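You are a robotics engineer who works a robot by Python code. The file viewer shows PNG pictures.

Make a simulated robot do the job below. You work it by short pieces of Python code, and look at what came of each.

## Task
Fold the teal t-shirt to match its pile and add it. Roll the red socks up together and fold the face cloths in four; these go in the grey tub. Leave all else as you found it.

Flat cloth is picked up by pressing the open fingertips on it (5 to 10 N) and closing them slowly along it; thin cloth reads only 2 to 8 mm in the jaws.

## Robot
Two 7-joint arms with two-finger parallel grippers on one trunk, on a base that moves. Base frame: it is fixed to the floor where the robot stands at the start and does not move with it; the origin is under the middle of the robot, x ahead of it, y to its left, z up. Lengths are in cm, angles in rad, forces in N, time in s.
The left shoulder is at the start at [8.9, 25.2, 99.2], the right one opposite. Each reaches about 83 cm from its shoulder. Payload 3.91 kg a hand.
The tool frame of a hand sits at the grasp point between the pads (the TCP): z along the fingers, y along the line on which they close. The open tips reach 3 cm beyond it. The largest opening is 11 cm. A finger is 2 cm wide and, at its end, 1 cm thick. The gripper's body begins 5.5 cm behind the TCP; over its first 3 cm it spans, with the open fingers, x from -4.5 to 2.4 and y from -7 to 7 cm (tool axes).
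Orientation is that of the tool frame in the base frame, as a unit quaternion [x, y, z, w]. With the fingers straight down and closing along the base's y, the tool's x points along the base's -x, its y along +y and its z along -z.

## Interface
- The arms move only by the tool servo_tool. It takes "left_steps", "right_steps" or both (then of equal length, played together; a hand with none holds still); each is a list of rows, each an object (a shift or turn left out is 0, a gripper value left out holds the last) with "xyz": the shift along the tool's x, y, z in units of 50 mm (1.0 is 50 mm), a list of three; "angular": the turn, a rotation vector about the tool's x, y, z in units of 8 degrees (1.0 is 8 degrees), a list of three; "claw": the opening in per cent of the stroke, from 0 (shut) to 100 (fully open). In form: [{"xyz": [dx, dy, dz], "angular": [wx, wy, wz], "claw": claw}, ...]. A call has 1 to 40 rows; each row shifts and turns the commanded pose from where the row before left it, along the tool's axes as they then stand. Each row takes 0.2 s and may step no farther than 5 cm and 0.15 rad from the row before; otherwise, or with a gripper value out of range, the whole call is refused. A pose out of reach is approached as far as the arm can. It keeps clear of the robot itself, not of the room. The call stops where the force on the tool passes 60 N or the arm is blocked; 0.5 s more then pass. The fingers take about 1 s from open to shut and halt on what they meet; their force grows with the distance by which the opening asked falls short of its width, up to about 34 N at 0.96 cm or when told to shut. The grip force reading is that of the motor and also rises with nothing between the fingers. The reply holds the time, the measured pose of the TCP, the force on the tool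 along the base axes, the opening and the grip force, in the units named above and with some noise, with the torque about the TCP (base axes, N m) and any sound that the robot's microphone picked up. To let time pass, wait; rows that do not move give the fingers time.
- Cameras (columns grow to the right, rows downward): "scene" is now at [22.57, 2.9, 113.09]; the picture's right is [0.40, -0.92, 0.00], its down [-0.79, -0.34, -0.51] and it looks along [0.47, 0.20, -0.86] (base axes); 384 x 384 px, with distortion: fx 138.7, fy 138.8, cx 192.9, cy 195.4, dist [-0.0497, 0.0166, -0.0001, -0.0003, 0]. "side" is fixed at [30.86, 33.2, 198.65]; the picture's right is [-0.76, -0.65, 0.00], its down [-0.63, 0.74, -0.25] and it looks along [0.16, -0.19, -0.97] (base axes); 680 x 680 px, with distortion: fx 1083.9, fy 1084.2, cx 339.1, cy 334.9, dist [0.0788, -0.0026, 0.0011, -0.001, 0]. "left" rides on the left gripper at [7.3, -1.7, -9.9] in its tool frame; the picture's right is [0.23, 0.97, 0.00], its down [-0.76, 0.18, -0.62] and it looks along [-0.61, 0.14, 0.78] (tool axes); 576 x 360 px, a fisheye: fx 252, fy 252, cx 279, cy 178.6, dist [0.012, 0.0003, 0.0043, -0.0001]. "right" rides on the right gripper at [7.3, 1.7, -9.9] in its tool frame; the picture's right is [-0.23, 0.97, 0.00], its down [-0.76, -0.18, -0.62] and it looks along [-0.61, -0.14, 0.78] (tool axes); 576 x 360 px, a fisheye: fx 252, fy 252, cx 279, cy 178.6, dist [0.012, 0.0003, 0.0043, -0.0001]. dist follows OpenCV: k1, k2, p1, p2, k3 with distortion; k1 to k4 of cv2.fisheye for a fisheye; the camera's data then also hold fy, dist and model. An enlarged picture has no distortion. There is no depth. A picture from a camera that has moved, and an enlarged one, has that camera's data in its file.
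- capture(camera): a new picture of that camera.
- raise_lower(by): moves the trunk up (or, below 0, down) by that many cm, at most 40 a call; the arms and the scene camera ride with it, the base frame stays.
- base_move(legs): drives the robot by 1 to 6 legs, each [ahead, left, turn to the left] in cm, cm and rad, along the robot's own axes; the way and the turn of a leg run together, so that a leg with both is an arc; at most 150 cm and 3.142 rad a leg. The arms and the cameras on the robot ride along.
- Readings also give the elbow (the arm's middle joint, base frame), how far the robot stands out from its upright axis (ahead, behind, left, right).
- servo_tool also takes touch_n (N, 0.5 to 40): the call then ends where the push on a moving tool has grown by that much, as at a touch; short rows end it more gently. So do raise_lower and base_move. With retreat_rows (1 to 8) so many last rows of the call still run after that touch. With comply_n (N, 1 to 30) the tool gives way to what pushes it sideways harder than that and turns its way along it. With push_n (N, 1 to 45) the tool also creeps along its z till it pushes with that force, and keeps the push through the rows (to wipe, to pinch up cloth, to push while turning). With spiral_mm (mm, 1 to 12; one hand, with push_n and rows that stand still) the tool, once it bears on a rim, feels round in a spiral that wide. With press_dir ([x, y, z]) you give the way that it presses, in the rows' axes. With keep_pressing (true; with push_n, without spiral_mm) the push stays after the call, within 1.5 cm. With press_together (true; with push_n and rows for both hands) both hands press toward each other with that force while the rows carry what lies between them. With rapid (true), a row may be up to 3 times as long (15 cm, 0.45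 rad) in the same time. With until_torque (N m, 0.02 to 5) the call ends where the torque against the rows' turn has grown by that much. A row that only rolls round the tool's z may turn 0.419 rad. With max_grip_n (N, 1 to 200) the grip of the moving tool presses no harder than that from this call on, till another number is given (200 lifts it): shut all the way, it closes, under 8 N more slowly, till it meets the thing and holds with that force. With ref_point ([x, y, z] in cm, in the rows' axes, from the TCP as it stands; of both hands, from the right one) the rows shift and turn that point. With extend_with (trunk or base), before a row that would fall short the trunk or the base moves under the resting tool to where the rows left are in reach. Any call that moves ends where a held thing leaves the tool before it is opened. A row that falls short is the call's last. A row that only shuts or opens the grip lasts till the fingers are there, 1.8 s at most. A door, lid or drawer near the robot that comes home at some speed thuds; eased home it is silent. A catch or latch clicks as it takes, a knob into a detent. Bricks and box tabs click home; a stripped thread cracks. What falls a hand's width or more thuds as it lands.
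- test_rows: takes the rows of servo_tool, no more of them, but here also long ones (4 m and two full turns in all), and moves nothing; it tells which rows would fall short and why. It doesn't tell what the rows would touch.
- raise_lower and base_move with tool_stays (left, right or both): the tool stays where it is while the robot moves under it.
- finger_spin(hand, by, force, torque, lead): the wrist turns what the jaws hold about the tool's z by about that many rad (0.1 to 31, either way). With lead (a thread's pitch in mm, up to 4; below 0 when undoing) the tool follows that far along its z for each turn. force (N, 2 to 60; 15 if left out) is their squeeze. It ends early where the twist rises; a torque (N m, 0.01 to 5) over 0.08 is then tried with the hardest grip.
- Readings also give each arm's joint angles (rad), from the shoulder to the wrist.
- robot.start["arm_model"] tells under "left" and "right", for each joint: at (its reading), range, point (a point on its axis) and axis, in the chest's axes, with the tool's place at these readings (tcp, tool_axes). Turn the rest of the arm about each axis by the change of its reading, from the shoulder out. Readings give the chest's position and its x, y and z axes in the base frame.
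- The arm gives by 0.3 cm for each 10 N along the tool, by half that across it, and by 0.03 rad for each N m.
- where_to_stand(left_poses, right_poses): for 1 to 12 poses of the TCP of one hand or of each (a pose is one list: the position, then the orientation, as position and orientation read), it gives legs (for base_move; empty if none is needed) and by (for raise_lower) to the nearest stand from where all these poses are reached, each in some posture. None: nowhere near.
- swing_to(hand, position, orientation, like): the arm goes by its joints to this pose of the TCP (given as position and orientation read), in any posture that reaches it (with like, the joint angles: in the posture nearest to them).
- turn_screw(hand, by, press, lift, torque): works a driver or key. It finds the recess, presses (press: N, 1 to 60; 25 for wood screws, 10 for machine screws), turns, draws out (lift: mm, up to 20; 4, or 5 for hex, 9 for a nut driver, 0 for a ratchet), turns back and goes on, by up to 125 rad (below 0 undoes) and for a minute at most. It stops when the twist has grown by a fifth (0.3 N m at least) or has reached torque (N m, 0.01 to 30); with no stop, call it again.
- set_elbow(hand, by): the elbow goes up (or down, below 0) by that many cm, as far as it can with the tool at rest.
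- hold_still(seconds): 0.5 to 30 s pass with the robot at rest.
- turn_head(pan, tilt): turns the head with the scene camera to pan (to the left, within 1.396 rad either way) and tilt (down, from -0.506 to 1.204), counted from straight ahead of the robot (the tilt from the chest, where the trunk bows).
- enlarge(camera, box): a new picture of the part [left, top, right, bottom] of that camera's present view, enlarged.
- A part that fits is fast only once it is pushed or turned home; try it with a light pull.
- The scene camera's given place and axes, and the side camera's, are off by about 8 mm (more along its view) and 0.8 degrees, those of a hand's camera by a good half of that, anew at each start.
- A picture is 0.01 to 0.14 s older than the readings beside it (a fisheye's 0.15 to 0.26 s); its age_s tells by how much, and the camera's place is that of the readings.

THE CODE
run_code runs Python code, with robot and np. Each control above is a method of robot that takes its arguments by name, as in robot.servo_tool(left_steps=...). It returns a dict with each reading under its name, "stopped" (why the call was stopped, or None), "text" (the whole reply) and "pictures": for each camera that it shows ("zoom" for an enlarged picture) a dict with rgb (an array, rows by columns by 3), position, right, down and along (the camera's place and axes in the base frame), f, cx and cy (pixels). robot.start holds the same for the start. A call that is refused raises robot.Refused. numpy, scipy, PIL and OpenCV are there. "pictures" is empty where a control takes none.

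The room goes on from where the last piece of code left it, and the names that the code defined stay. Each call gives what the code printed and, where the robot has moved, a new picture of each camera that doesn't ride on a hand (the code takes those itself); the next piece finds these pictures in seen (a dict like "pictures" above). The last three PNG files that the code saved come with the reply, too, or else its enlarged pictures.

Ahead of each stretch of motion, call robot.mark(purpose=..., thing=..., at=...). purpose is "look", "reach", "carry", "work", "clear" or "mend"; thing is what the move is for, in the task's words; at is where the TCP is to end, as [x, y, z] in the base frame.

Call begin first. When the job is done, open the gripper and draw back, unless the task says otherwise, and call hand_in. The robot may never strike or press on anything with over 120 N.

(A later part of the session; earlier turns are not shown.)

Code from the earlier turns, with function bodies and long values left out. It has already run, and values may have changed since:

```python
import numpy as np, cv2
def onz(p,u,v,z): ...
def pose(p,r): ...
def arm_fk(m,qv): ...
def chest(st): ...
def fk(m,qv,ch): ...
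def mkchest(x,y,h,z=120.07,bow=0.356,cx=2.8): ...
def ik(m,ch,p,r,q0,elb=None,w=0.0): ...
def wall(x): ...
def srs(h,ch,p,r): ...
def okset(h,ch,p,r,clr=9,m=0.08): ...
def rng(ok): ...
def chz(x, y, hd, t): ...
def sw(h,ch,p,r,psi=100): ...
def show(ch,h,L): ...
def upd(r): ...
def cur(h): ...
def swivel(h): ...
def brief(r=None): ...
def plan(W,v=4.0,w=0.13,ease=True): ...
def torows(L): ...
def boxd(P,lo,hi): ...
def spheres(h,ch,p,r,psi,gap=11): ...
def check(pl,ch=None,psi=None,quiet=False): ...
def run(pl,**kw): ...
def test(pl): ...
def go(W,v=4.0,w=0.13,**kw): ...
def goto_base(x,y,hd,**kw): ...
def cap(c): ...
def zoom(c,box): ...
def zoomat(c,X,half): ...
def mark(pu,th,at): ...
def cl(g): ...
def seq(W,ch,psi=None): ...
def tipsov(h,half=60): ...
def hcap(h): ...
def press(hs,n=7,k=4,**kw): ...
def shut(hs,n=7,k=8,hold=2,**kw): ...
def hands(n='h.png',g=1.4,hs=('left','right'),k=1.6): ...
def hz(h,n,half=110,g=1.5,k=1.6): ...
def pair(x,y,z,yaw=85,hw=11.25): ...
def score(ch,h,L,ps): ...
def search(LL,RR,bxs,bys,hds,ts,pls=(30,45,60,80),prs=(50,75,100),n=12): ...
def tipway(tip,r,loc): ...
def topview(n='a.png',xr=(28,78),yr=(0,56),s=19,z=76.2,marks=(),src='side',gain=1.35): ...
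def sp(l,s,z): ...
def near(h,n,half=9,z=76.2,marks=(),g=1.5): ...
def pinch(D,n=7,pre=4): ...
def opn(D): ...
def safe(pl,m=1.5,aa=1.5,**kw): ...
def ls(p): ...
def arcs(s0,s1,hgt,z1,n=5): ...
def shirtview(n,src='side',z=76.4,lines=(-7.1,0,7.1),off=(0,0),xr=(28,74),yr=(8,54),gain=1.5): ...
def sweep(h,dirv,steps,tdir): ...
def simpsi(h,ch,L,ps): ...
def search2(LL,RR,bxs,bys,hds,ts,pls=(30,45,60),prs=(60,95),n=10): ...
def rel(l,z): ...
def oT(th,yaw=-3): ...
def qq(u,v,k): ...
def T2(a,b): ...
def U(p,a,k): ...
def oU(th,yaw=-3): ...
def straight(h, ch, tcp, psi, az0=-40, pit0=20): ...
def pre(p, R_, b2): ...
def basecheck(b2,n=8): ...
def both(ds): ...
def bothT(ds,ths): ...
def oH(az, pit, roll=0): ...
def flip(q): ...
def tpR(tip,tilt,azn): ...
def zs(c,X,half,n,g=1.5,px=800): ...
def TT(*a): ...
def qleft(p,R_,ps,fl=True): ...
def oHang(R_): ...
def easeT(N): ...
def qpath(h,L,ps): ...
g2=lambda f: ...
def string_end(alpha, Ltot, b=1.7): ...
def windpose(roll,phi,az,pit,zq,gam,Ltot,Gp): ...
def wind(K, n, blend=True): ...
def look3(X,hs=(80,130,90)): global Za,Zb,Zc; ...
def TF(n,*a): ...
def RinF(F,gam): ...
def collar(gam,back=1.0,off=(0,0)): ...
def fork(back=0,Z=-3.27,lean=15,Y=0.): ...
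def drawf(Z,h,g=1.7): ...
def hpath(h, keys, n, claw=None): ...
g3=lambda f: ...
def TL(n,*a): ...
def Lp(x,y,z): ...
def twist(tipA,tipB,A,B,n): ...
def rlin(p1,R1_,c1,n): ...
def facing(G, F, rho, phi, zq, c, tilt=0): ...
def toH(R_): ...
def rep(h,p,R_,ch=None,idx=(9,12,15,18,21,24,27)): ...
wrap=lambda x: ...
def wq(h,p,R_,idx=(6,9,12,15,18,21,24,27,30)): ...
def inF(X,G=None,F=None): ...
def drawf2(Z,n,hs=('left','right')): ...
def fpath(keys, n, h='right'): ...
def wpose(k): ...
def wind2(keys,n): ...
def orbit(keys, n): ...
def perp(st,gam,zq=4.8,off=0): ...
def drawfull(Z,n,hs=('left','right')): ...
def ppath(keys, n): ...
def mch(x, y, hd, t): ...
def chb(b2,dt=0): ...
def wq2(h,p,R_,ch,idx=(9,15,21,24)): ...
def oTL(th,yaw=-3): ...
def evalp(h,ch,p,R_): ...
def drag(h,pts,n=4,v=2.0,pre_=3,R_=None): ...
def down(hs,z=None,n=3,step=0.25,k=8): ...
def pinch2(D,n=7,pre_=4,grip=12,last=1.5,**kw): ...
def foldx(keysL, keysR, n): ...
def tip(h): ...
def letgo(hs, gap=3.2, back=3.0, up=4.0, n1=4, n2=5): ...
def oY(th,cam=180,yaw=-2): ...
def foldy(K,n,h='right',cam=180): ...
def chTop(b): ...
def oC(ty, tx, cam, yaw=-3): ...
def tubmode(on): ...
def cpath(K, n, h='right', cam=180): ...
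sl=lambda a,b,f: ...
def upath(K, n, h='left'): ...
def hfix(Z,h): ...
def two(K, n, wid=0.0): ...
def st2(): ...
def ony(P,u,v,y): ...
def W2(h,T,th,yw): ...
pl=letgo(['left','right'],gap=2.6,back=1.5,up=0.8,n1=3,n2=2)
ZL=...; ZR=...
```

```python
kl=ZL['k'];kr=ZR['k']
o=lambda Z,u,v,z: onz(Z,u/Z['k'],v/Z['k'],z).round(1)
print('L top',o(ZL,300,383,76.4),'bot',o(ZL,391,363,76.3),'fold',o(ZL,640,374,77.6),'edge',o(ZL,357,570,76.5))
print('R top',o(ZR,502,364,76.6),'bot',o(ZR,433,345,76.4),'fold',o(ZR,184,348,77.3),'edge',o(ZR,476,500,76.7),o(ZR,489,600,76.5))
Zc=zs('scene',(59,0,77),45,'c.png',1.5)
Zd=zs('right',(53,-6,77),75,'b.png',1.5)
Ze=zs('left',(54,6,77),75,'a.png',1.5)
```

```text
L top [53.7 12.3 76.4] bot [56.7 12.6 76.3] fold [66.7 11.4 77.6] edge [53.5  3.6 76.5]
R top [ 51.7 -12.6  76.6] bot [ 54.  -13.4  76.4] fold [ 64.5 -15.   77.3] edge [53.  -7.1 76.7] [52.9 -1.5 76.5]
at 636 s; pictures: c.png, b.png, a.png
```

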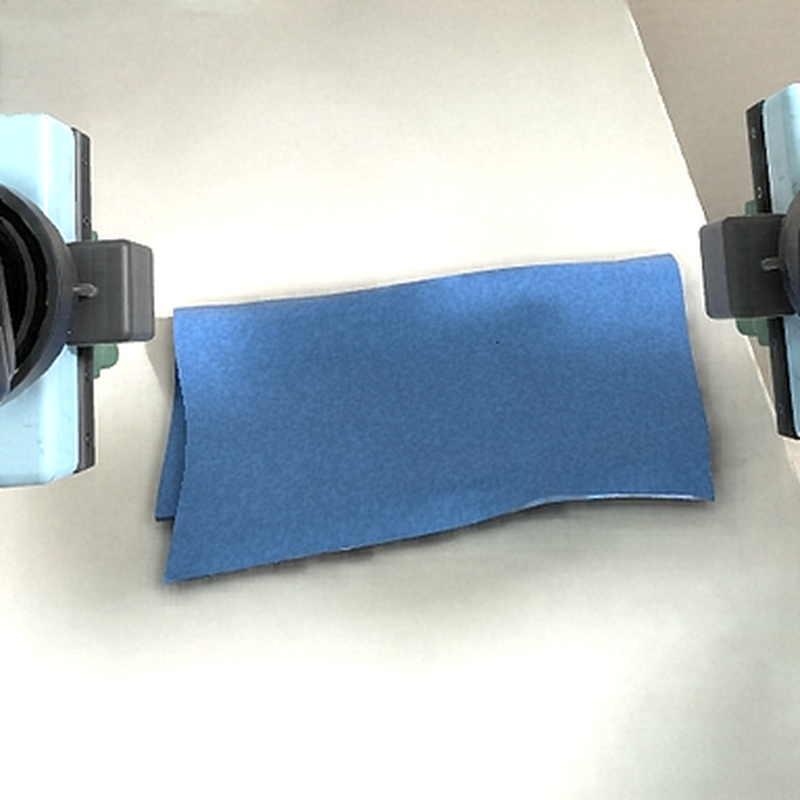

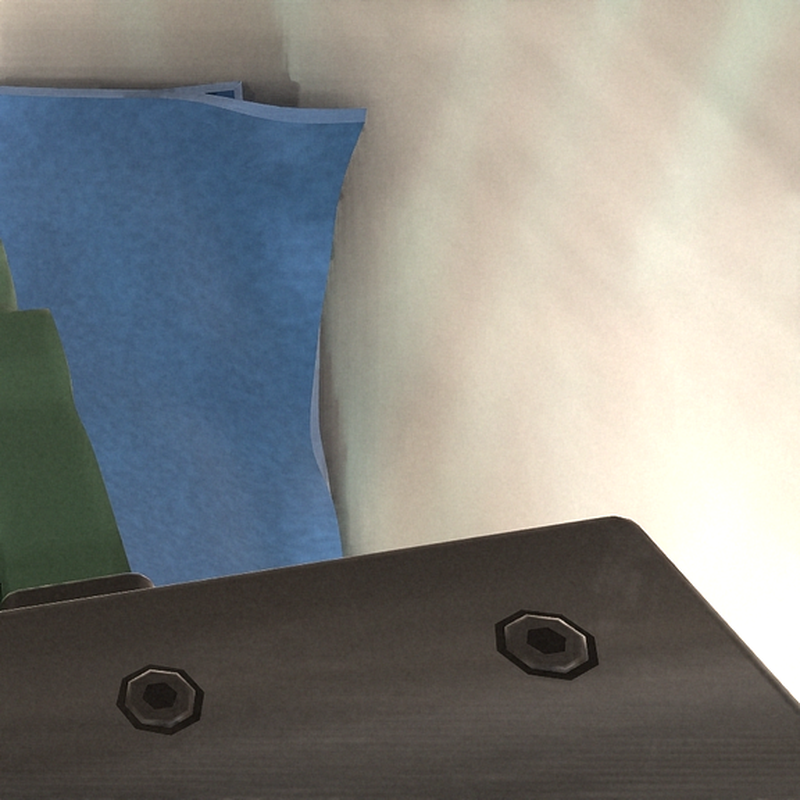

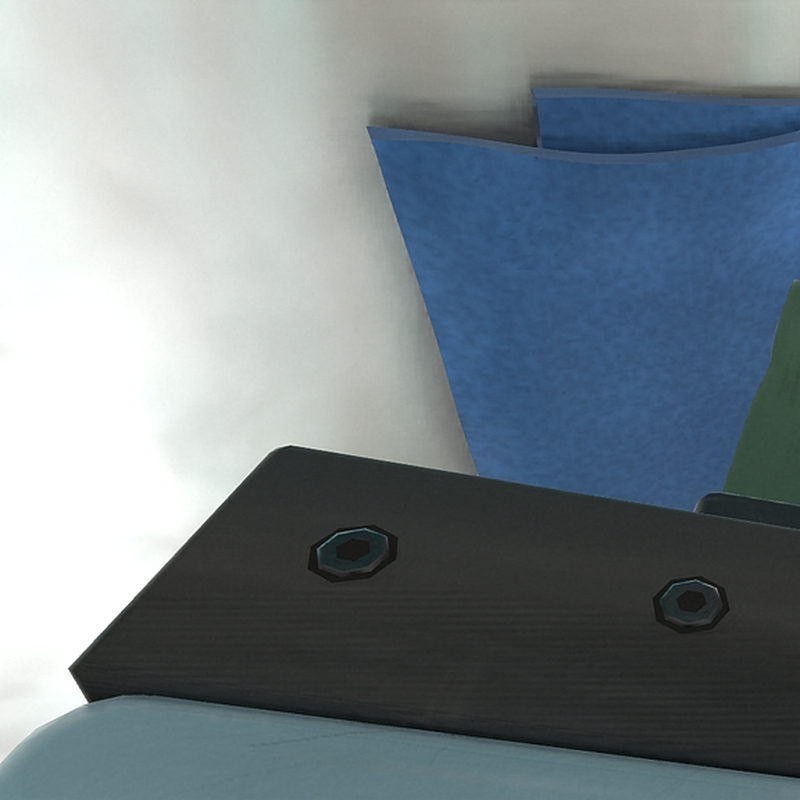

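```python
RU=oU(3,-5)
GL=np.array([54.55,10.15,81.6]);GR=np.array([52.75,-11.0,81.6])
pl=plan({'left':[((57,12,86),sl(cur('left')[1],RU,0.55),cl(2.9)),(GL,RU,cl(2.9))],'right':[((54,-13,86),sl(cur('right')[1],RU,0.55),cl(2.9)),(GR,RU,cl(2.9))]},v=2.5,w=0.125)
print(qpath('left',pl['left'],85)[-1].round(2),qpath('right',pl['right'],80)[-1].round(2))
if safe(pl,psi={'left':85,'right':80}):
    mark('mend','face cloths',GL);run(pl)
    ZL=zs('left',GL-[0,0,5],100,'b.png',1.3);ZR=zs('right',GR-[0,0,5],100,'c.png',1.3)
```

```text
[  1.85   0.34  -1.6    1.73   1.29  -1.48  -1.88  43.79  39.36 103.5 ] [  1.67   0.75  -1.42   2.04   1.2   -1.58  -1.73  41.58 -40.04 100.95]
left rows 15 margin (np.float64(0.49), 0, array([ 1.88,  0.52, -1.57,  2.02,  0.8 , -1.43, -0.2 ])) out of reach [] {'lwall': (3.9, 'elbow', 4)}
right rows 15 margin (np.float64(0.15), 0, array([ 1.67,  0.88, -1.37,  2.36,  0.7 , -1.68, -0.01])) out of reach [] {}
arm-arm (np.float64(7.0), 'body', 'body', 15)
l [54.47 10.22 81.56] z [ 0.05 -0.   -1.  ] F [-0.4  0.1  0.2] gap 2.92 grip 0.0 E [ 44.8   38.59 108.91] sw 100 q [ 2.03  0.31 -1.83  1.73  1.42 -1.3  -1.84]
r [ 52.77 -10.98  81.56] z [ 0.05 -0.   -1.  ] F [-0.1  0.3  1.2] gap 2.89 grip 0.0 E [ 43.4  -39.8  107.51] sw 95 q [ 1.96  0.74 -1.77  2.04  1.31 -1.36 -1.66]
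  > left joints allow a turn about the tool's z of: [1.047, -5.236]
  > right joints allow a turn about the tool's z of: [4.712, -1.396]
  > stops so far: 2
at 640 s; pictures: scene, side, b.png, c.png
```

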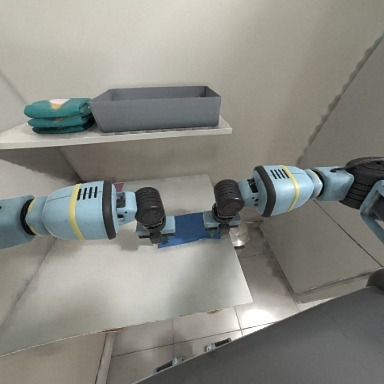

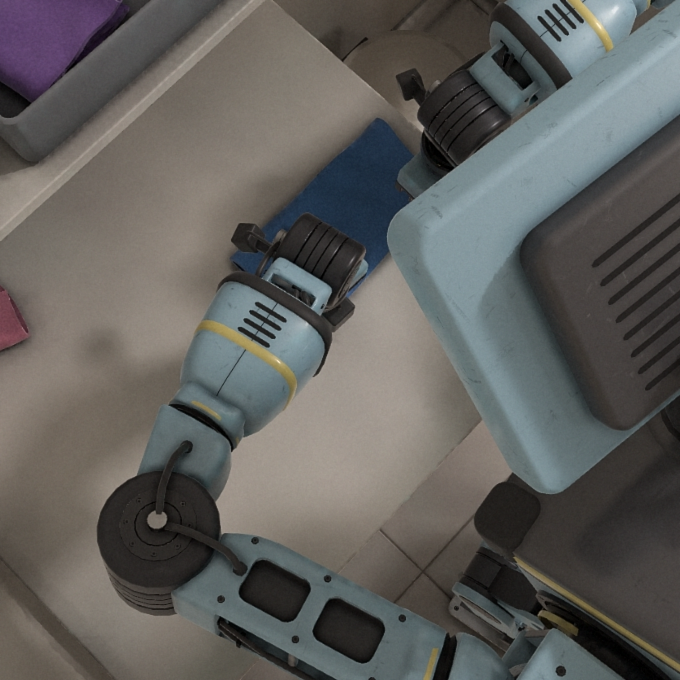

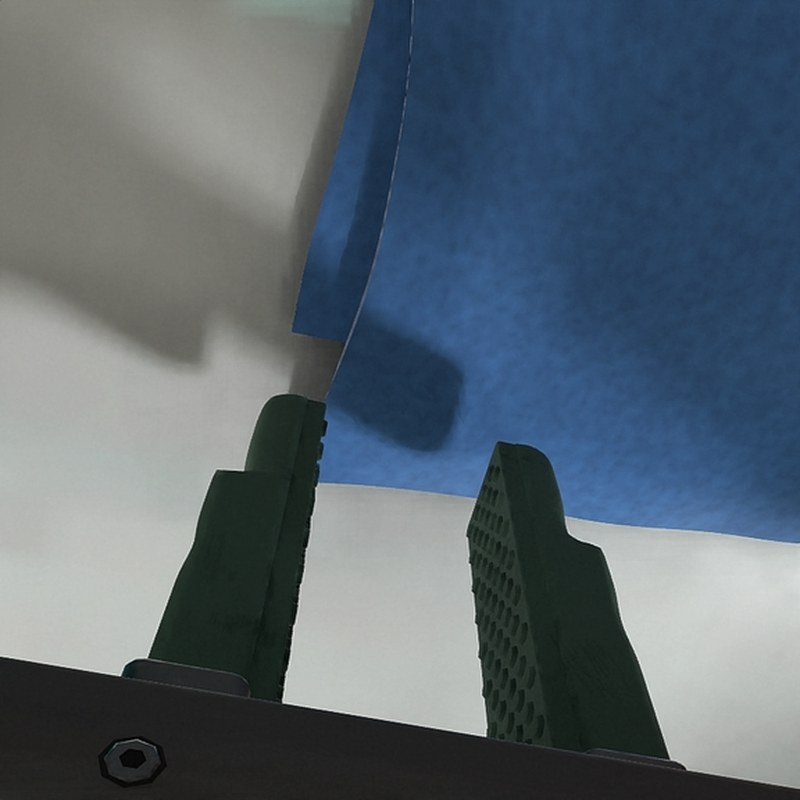

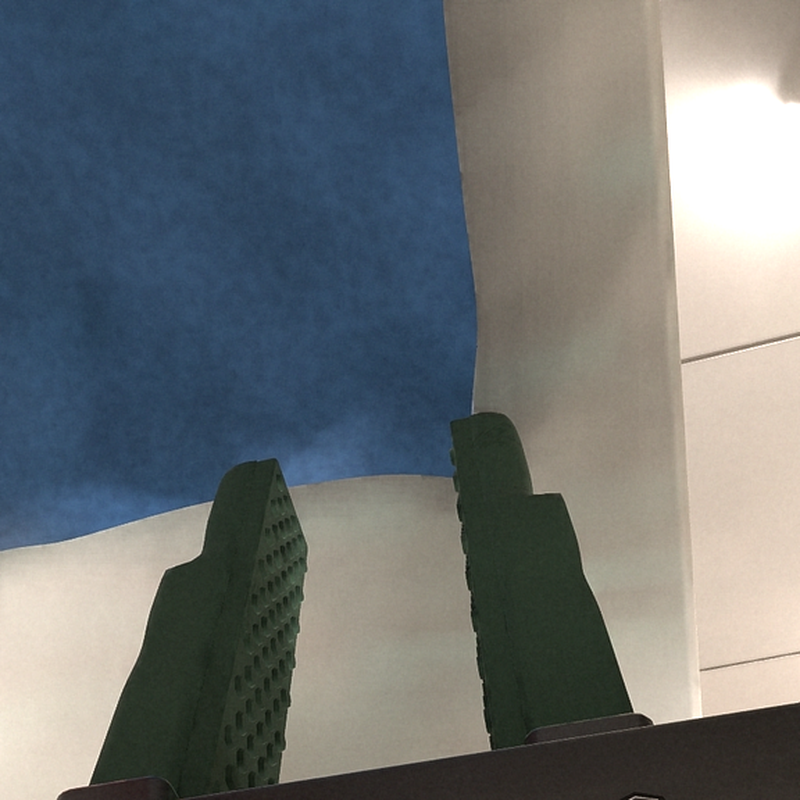

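```python
print('L near edge',o(ZL,325,483,76.4),o(ZL,470,496,76.4),o(ZL,620,523,76.5),'side',o(ZL,328,398,76.6),o(ZL,345,345,76.7),'bot corner',o(ZL,292,332,76.5),o(ZL,340,341,76.4))
print('R near edge',o(ZR,450,477,76.8),o(ZR,340,478,76.9),o(ZR,200,503,76.9),o(ZR,20,548,76.7),'side',o(ZR,472,412,76.8),o(ZR,477,330,76.7))
print(tip('left'),tip('right'))
```

```text
L near edge [53.2 11.4 76.4] [53.3  8.4 76.4] [53.1  5.2 76.5] side [55.1 11.5 76.6] [56.2 11.3 76.7] bot corner [56.2 12.3 76.5] [56.2 11.4 76.4]
R near edge [ 51.9 -12.1  76.8] [ 52.6 -10.   76.9] [52.9 -7.1 76.9] [53.  -2.9 76.7] side [ 53.1 -12.8  76.8] [ 54.5 -13.3  76.7]
[54.63 10.22 78.56] [ 52.93 -10.99  78.56]
at 640 s; pictures: none, as the robot has not moved
```

```python
pL=np.array([54.25,9.75,79.15]);pR=np.array([52.72,-10.8,79.35])
pl=plan({'left':[(pL+[0,0,0.8],RU,None),(pL,None,None)],'right':[(pR+[0,0,0.8],RU,None),(pR,None,None)]},v=[1.0,0.4])
mark('mend','face cloths',pL);r=run(pl)
r=pinch2({'left':1,'right':-1},n=8,grip=24)
ZL=zs('left',tip('left'),110,'b.png',1.5);ZR=zs('right',tip('right'),110,'c.png',1.5)
```

```text
l [54.31  9.68 79.42] z [ 0.06 -0.01 -1.  ] F [-0.8  0.9  4.1] gap 2.92 grip 0.0 E [ 44.8   38.11 107.42] sw 100 q [ 1.99  0.29 -1.85  1.71  1.39 -1.26 -1.83]
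r [ 52.68 -10.84  79.44] z [ 0.05 -0.   -1.  ] F [0.2 0.3 2.5] gap 2.89 grip 0.0 E [ 43.4  -39.5  106.32] sw 95 q [ 1.92  0.73 -1.79  2.02  1.26 -1.33 -1.65]
  > left joints allow a turn about the tool's z of: [1.047, -5.236]
  > right joints allow a turn about the tool's z of: [5.061, -1.396]
  > stops so far: 2
l [54.22  8.57 79.36] z [ 0.06 -0.   -1.  ] F [-1.   1.5  7. ] gap 0.0 grip 16.5 E [ 45.1   37.   107.21] sw 100 q [ 1.98  0.26 -1.84  1.69  1.39 -1.28 -1.82]
r [52.75 -9.7  79.18] z [ 0.06 -0.   -1.  ] F [-0.5 -0.3  7.4] gap 0.0 grip 11.6 E [ 44.   -38.51 105.88] sw 95 q [ 1.91  0.7  -1.78  2.    1.25 -1.33 -1.63]
  > left joints allow a turn about the tool's z of: [1.047, -5.236]
  > right joints allow a turn about the tool's z of: [5.061, -1.396]
  > stops so far: 2
at 643 s; pictures: scene, side, b.png, c.png
```

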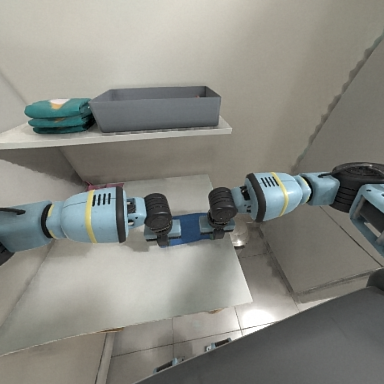

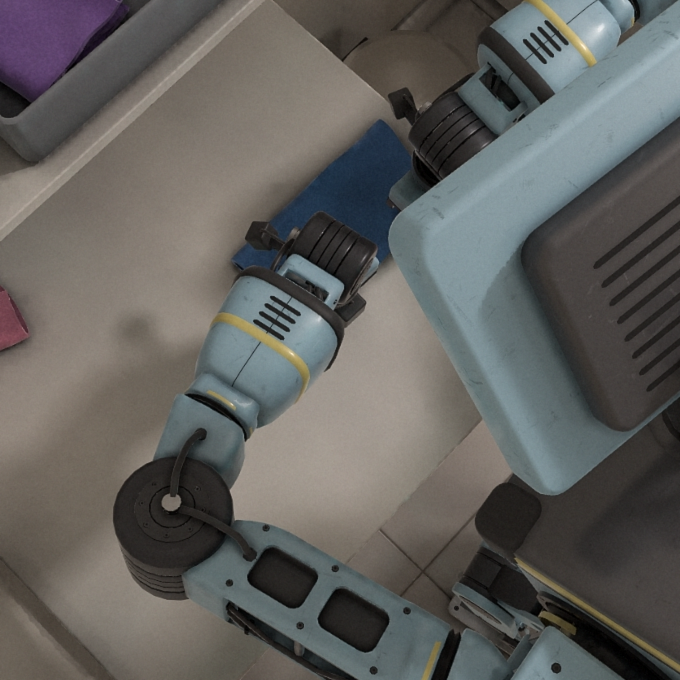

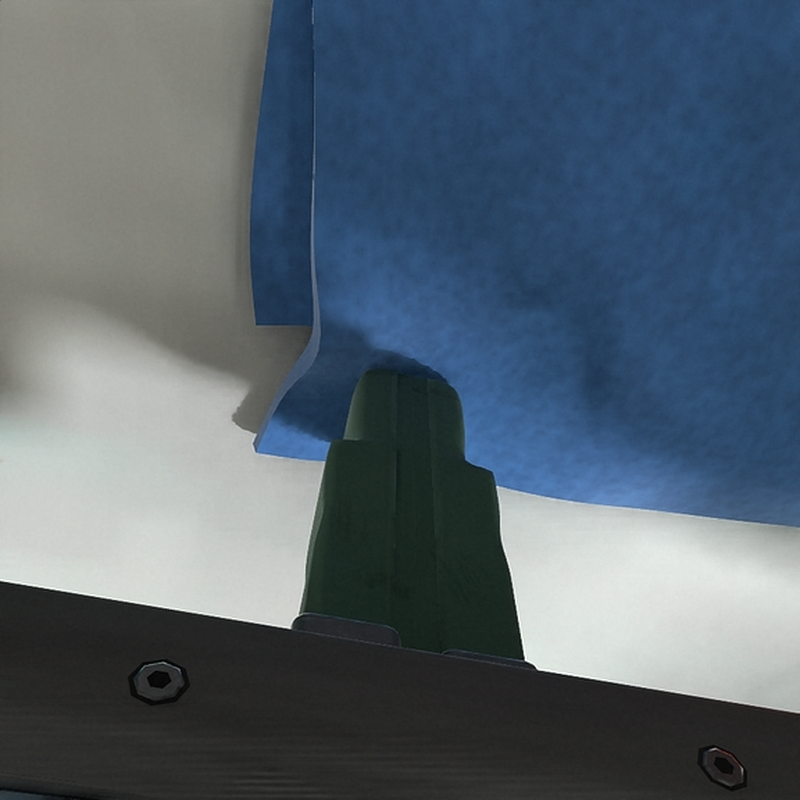

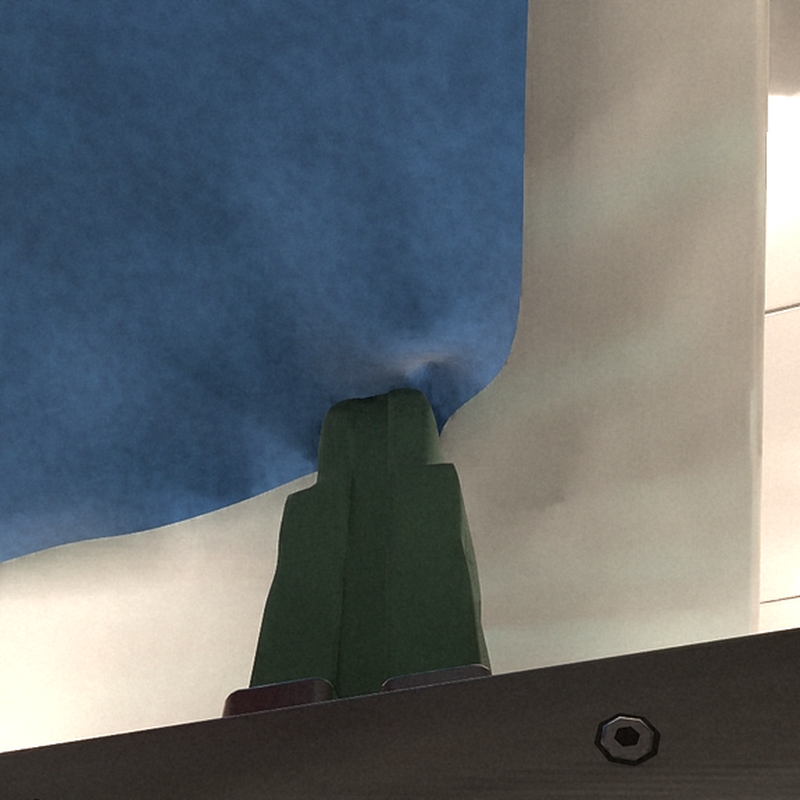

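```python
pl=plan({'left':[(cur('left')[0]+[0,0.1,1.0],None,0.),(cur('left')[0]+[0,0.9,2.4],None,cl(4.0))],'right':[(cur('right')[0]+[0,-0.1,1.0],None,0.),(cur('right')[0]+[0,-0.9,2.6],None,cl(4.0))]},v=0.8)
mark('mend','face cloths',pl['left'][-1][0]);run(pl)
ZL=zs('left',tip('left')+[1,0,-2],120,'b.png',1.5);ZR=zs('right',tip('right')+[1,0,-2],120,'c.png',1.5)
Zc=zs('scene',(59,0,77),45,'a.png',1.5)
```

```text
l [54.22  9.52 81.45] z [ 0.05 -0.   -1.  ] F [-0.5  0.   0. ] gap 4.05 grip 0.0 E [ 44.91  38.21 108.4 ] sw 100 q [ 2.01  0.3  -1.82  1.73  1.41 -1.31 -1.82]
r [ 52.87 -10.65  81.55] z [ 0.05 -0.   -1.  ] F [-0.1  0.3  0.7] gap 4.0 grip 0.1 E [ 43.5  -39.61 107.12] sw 95 q [ 1.95  0.73 -1.75  2.03  1.31 -1.37 -1.66]
  > left joints allow a turn about the tool's z of: [1.047, -5.061]
  > right joints allow a turn about the tool's z of: [4.712, -1.396]
  > stops so far: 2
at 645 s; pictures: scene, side, b.png, c.png, a.png
```

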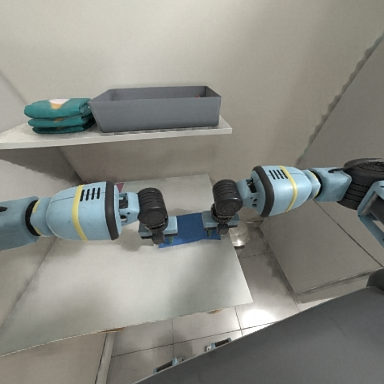

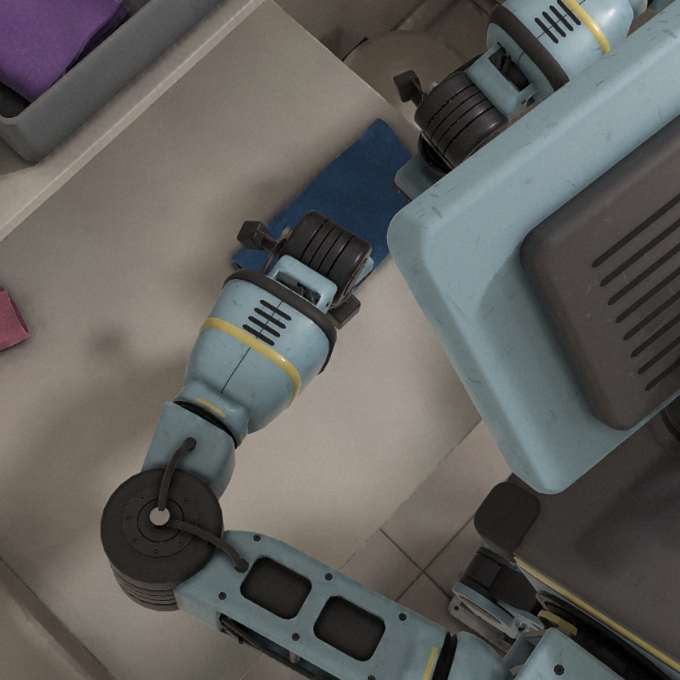

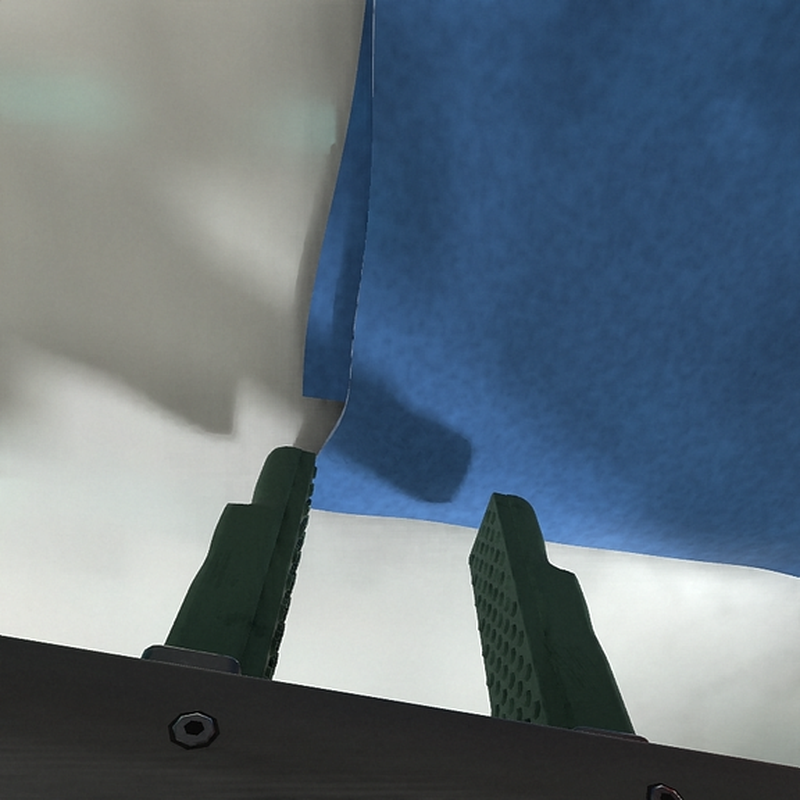

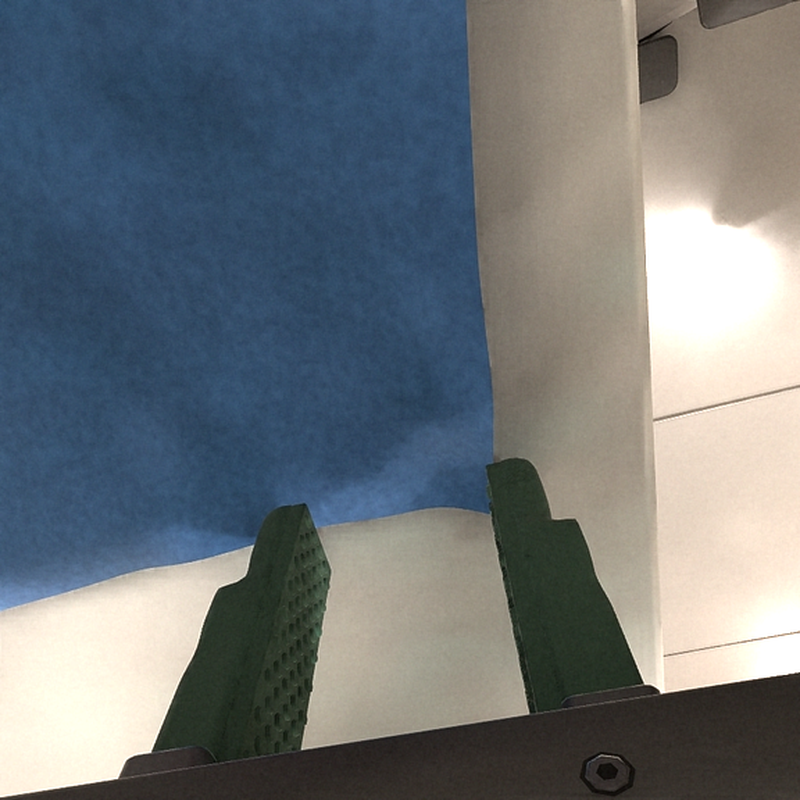

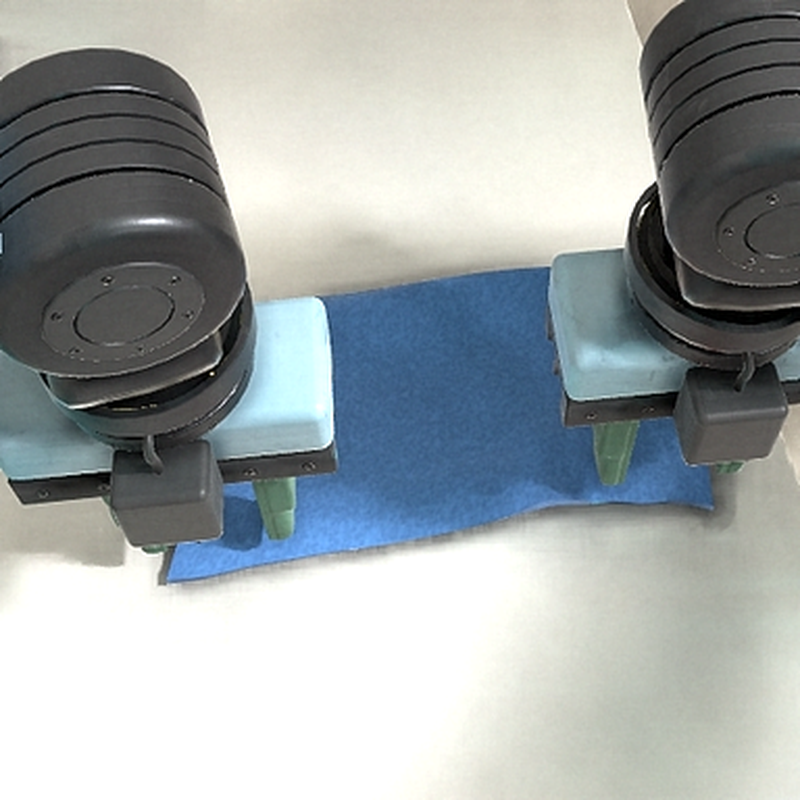

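```python
print('L near edge',o(ZL,315,510,76.4),o(ZL,470,527,76.4),o(ZL,620,553,76.5),'side',o(ZL,316,454,76.6),o(ZL,345,405,76.7),'bot corner',o(ZL,302,396,76.5))
print('R near edge',o(ZR,488,512,76.6),o(ZR,425,508,76.8),o(ZR,320,525,76.8),o(ZR,200,560,76.8),'side',o(ZR,493,455,76.7),o(ZR,490,360,76.7))
RL=oC(-10,2,180,-4);RR=oC(10,2,180,-10)
TLq=np.array([54.1,10.3,76.55]);TRq=np.array([52.85,-11.3,76.55])
pL=TLq-RL.apply([0,0,3]);pR=TRq-RR.apply([0,0,3])
pl=plan({'left':[(pL+[0,0,1.0],RL,cl(4.0)),(pL,None,None)],'right':[(pR+[0,0,1.0],RR,cl(4.0)),(pR,None,None)]},v=[0.8,0.4],w=0.06)
if safe(pl,psi={'left':100,'right':95}):
    mark('mend','face cloths',pL);r=run(pl)
ZL=zs('left',tip('left'),110,'b.png',1.5);ZR=zs('right',tip('right'),110,'c.png',1.5)
```

```text
L near edge [53.2 11.4 76.4] [53.3  7.1 76.4] [53.1  2.8 76.5] side [54.8 11.4 76.6] [56.2 10.8 76.7] bot corner [56.2 11.9 76.5]
R near edge [ 51.7 -12.4  76.6] [ 52.4 -10.9  76.8] [52.8 -8.1 76.8] [52.8 -4.6 76.8] side [ 53.2 -13.   76.7] [ 55.5 -13.4  76.7]
left rows 7 margin (np.float64(0.69), 0, array([ 2.04,  0.29, -1.85,  1.73,  1.43, -1.28, -1.82])) out of reach [] {}
right rows 7 margin (np.float64(0.45), 5, array([ 1.9 ,  0.86, -1.76,  2.06,  1.29, -1.17, -1.66])) out of reach [] {}
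arm-arm (np.float64(6.0), 'body', 'body', 0)
l [54.02 10.77 79.44] z [ 0.02 -0.18 -0.98] F [-0.2 -0.2  0.6] gap 4.05 grip 0.0 E [ 43.19  42.2  105.89] sw 95 q [ 1.93  0.43 -1.78  1.77  1.41 -1.15 -1.91]
r [ 52.61 -11.79  79.47] z [ 0.07  0.16 -0.98] F [0.1 0.  0.7] gap 4.0 grip 0.0 E [ 40.71 -42.91 105.49] sw 95 q [ 1.86  0.86 -1.73  2.06  1.26 -1.19 -1.65]
  > left joints allow a turn about the tool's z of: [1.047, -5.411]
  > right joints allow a turn about the tool's z of: [4.712, -1.396]
  > stops so far: 2
at 646 s; pictures: scene, side, b.png, c.png
```

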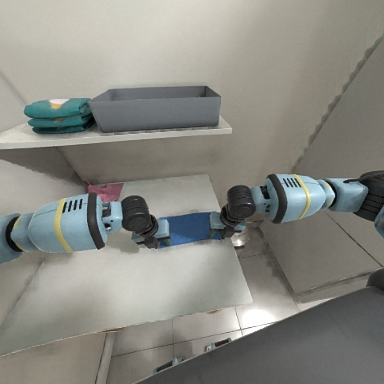

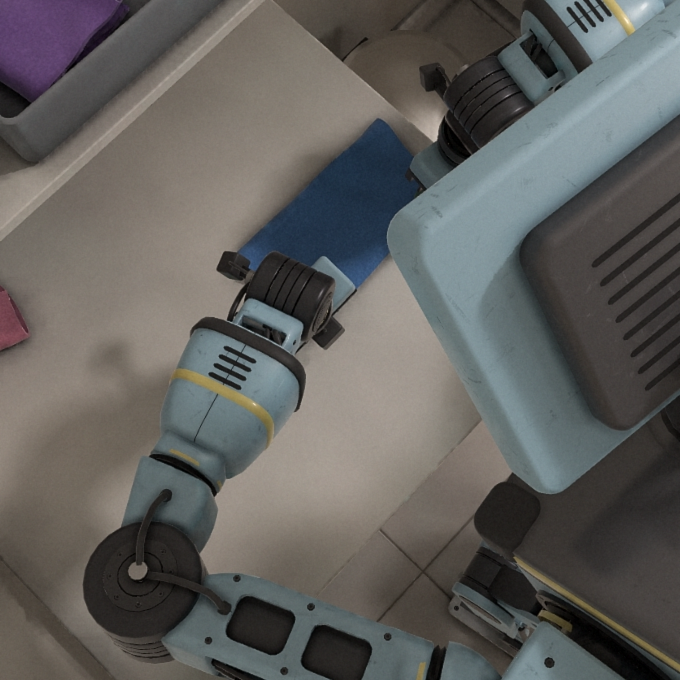

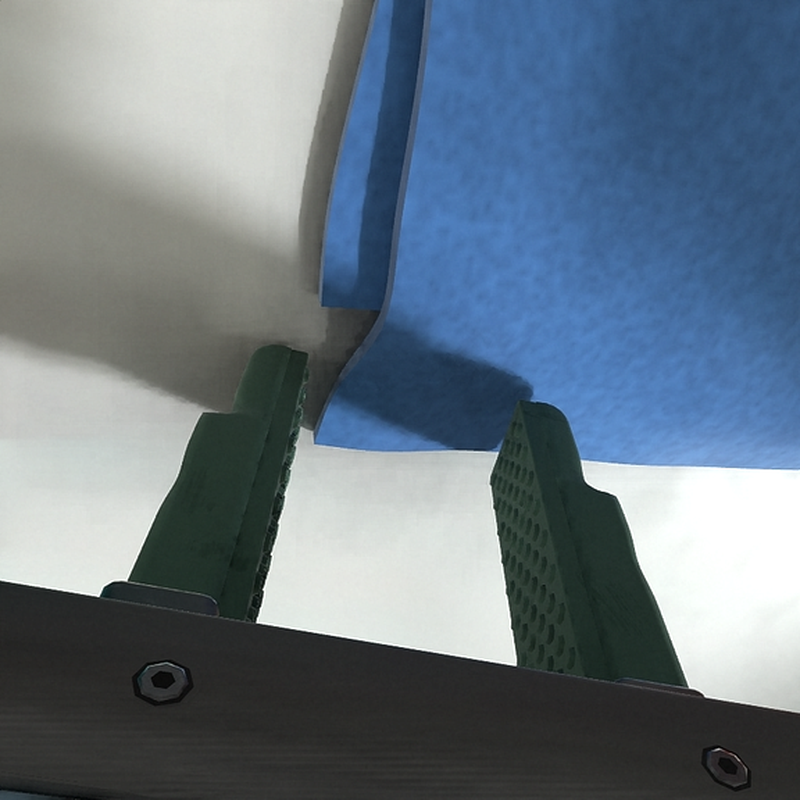

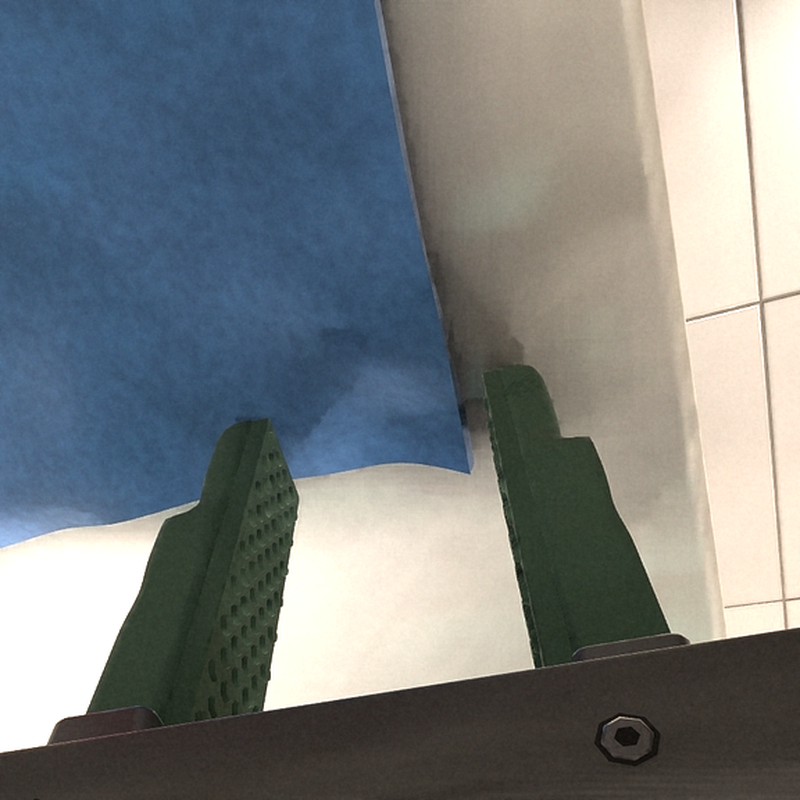

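```python
mark('mend','face cloths',cur('left')[0]);r=pinch2({'left':1,'right':-1},n=7,pre_=3,grip=24)
ZL=zs('left',tip('left'),110,'b.png',1.5);ZR=zs('right',tip('right'),110,'c.png',1.5)
```

```text
l [53.94  9.   79.16] z [ 0.02 -0.18 -0.98] F [-0.8  2.2  7.1] gap 0.46 grip 21.3 E [ 43.71  40.68 105.42] sw 95 q [ 1.92  0.38 -1.77  1.74  1.4  -1.16 -1.89]
r [ 52.93 -10.    79.1 ] z [ 0.07  0.17 -0.98] F [ 0.3 -1.5  6.7] gap 0.43 grip 21.5 E [ 41.7  -41.5  104.91] sw 95 q [ 1.84  0.81 -1.72  2.03  1.25 -1.19 -1.63]
  > left joints allow a turn about the tool's z of: [1.047, -5.411]
  > right joints allow a turn about the tool's z of: [5.061, -1.396]
  > stops so far: 2
at 649 s; pictures: scene, side, b.png, c.png
```

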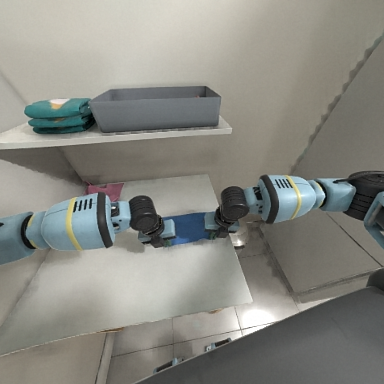

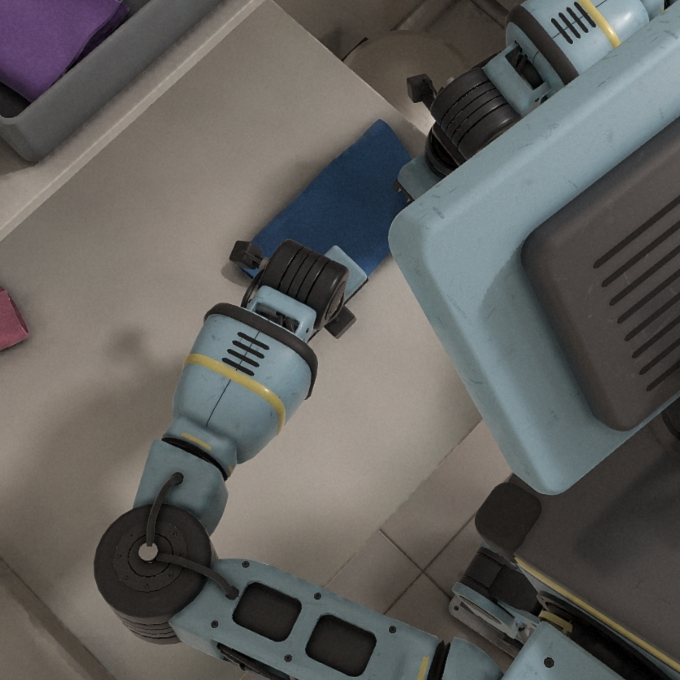

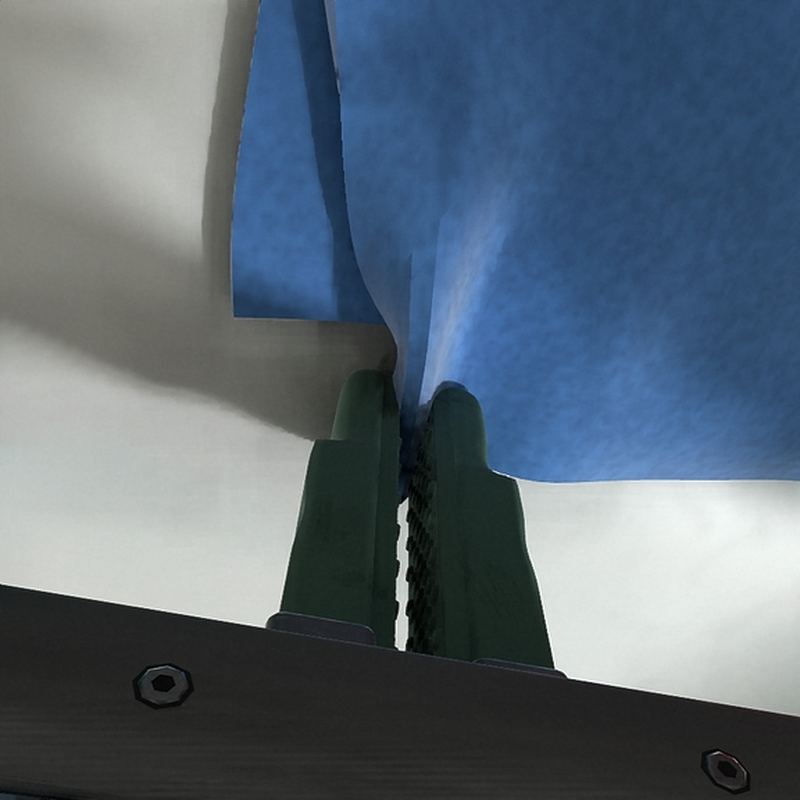

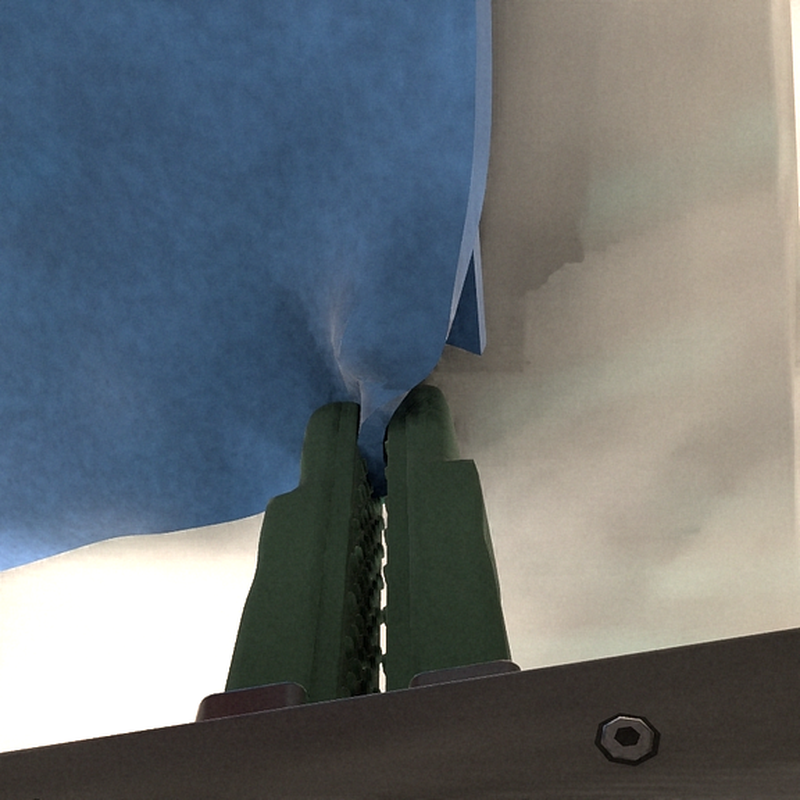

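```python
print('bot corners',o(ZL,232,316,76.5),o(ZR,485,353,76.6))
gL,gR=tip('left'),tip('right');print(gL,gR)
def W3(h,T,tx):
    R_=oC(-10,tx,180,-4) if h=='left' else oC(10,tx,180,-10);return (np.array(T,float)-R_.apply([0,0,3]),R_,None)
def rel(g,dx,z,dy=0): return np.array([g[0]+dx,g[1]-0.08*dx+dy,z])
pl=plan({'left':[W3('left',rel(gL,1.2,80,-.1),4),W3('left',rel(gL,5.5,84.6,-.1),8),W3('left',rel(gL,12,86.2,-.1),12)],
         'right':[W3('right',rel(gR,1.2,80,.1),4),W3('right',rel(gR,5.3,84.6,.1),8),W3('right',rel(gR,11.4,86.2,.1),12)]},v=2.0,w=0.06)
if safe(pl,psi={'left':100,'right':95}):
    mark('mend','face cloths',pl['left'][-1][0]);run(pl)
    Zc=zs('scene',(61,0,79),55,'c.png',1.5);hands('h.png')
```

```text
bot corners [56.1 11.6 76.5] [ 54.5 -12.   76.6]
[54.01  8.46 76.21] [53.14 -9.5  76.15]
left rows 10 margin (np.float64(0.67), 10, array([ 2.13,  0.26, -1.77,  1.43,  1.56, -1.14, -2.11])) out of reach [] {'shelf': (4.6, 'wrist', 10)}
right rows 10 margin (np.float64(0.46), 2, array([ 1.95,  0.81, -1.76,  2.05,  1.31, -1.19, -1.62])) out of reach [] {'shelf': (5.4, 'cam', 10)}
arm-arm (np.float64(7.1), 'body', 'body', 10)
l [65.45  7.91 88.78] z [ 0.19 -0.19 -0.96] F [-0.6  0.2  0. ] gap 0.46 grip 21.5 E [ 45.29  37.32 110.01] sw 95 q [ 2.05  0.27 -1.66  1.43  1.47 -1.22 -2.11]
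r [ 63.85 -10.68  88.86] z [ 0.23  0.13 -0.96] F [-0.3  0.4  0.8] gap 0.43 grip 21.0 E [ 43.79 -39.6  109.51] sw 90 q [ 2.03  0.74 -1.62  1.81  1.35 -1.28 -1.83]
  > left joints allow a turn about the tool's z of: [0.873, -5.76]
  > right joints allow a turn about the tool's z of: [4.887, -1.047]
  > stops so far: 2
at 652 s; pictures: scene, side, c.png, h.png
```

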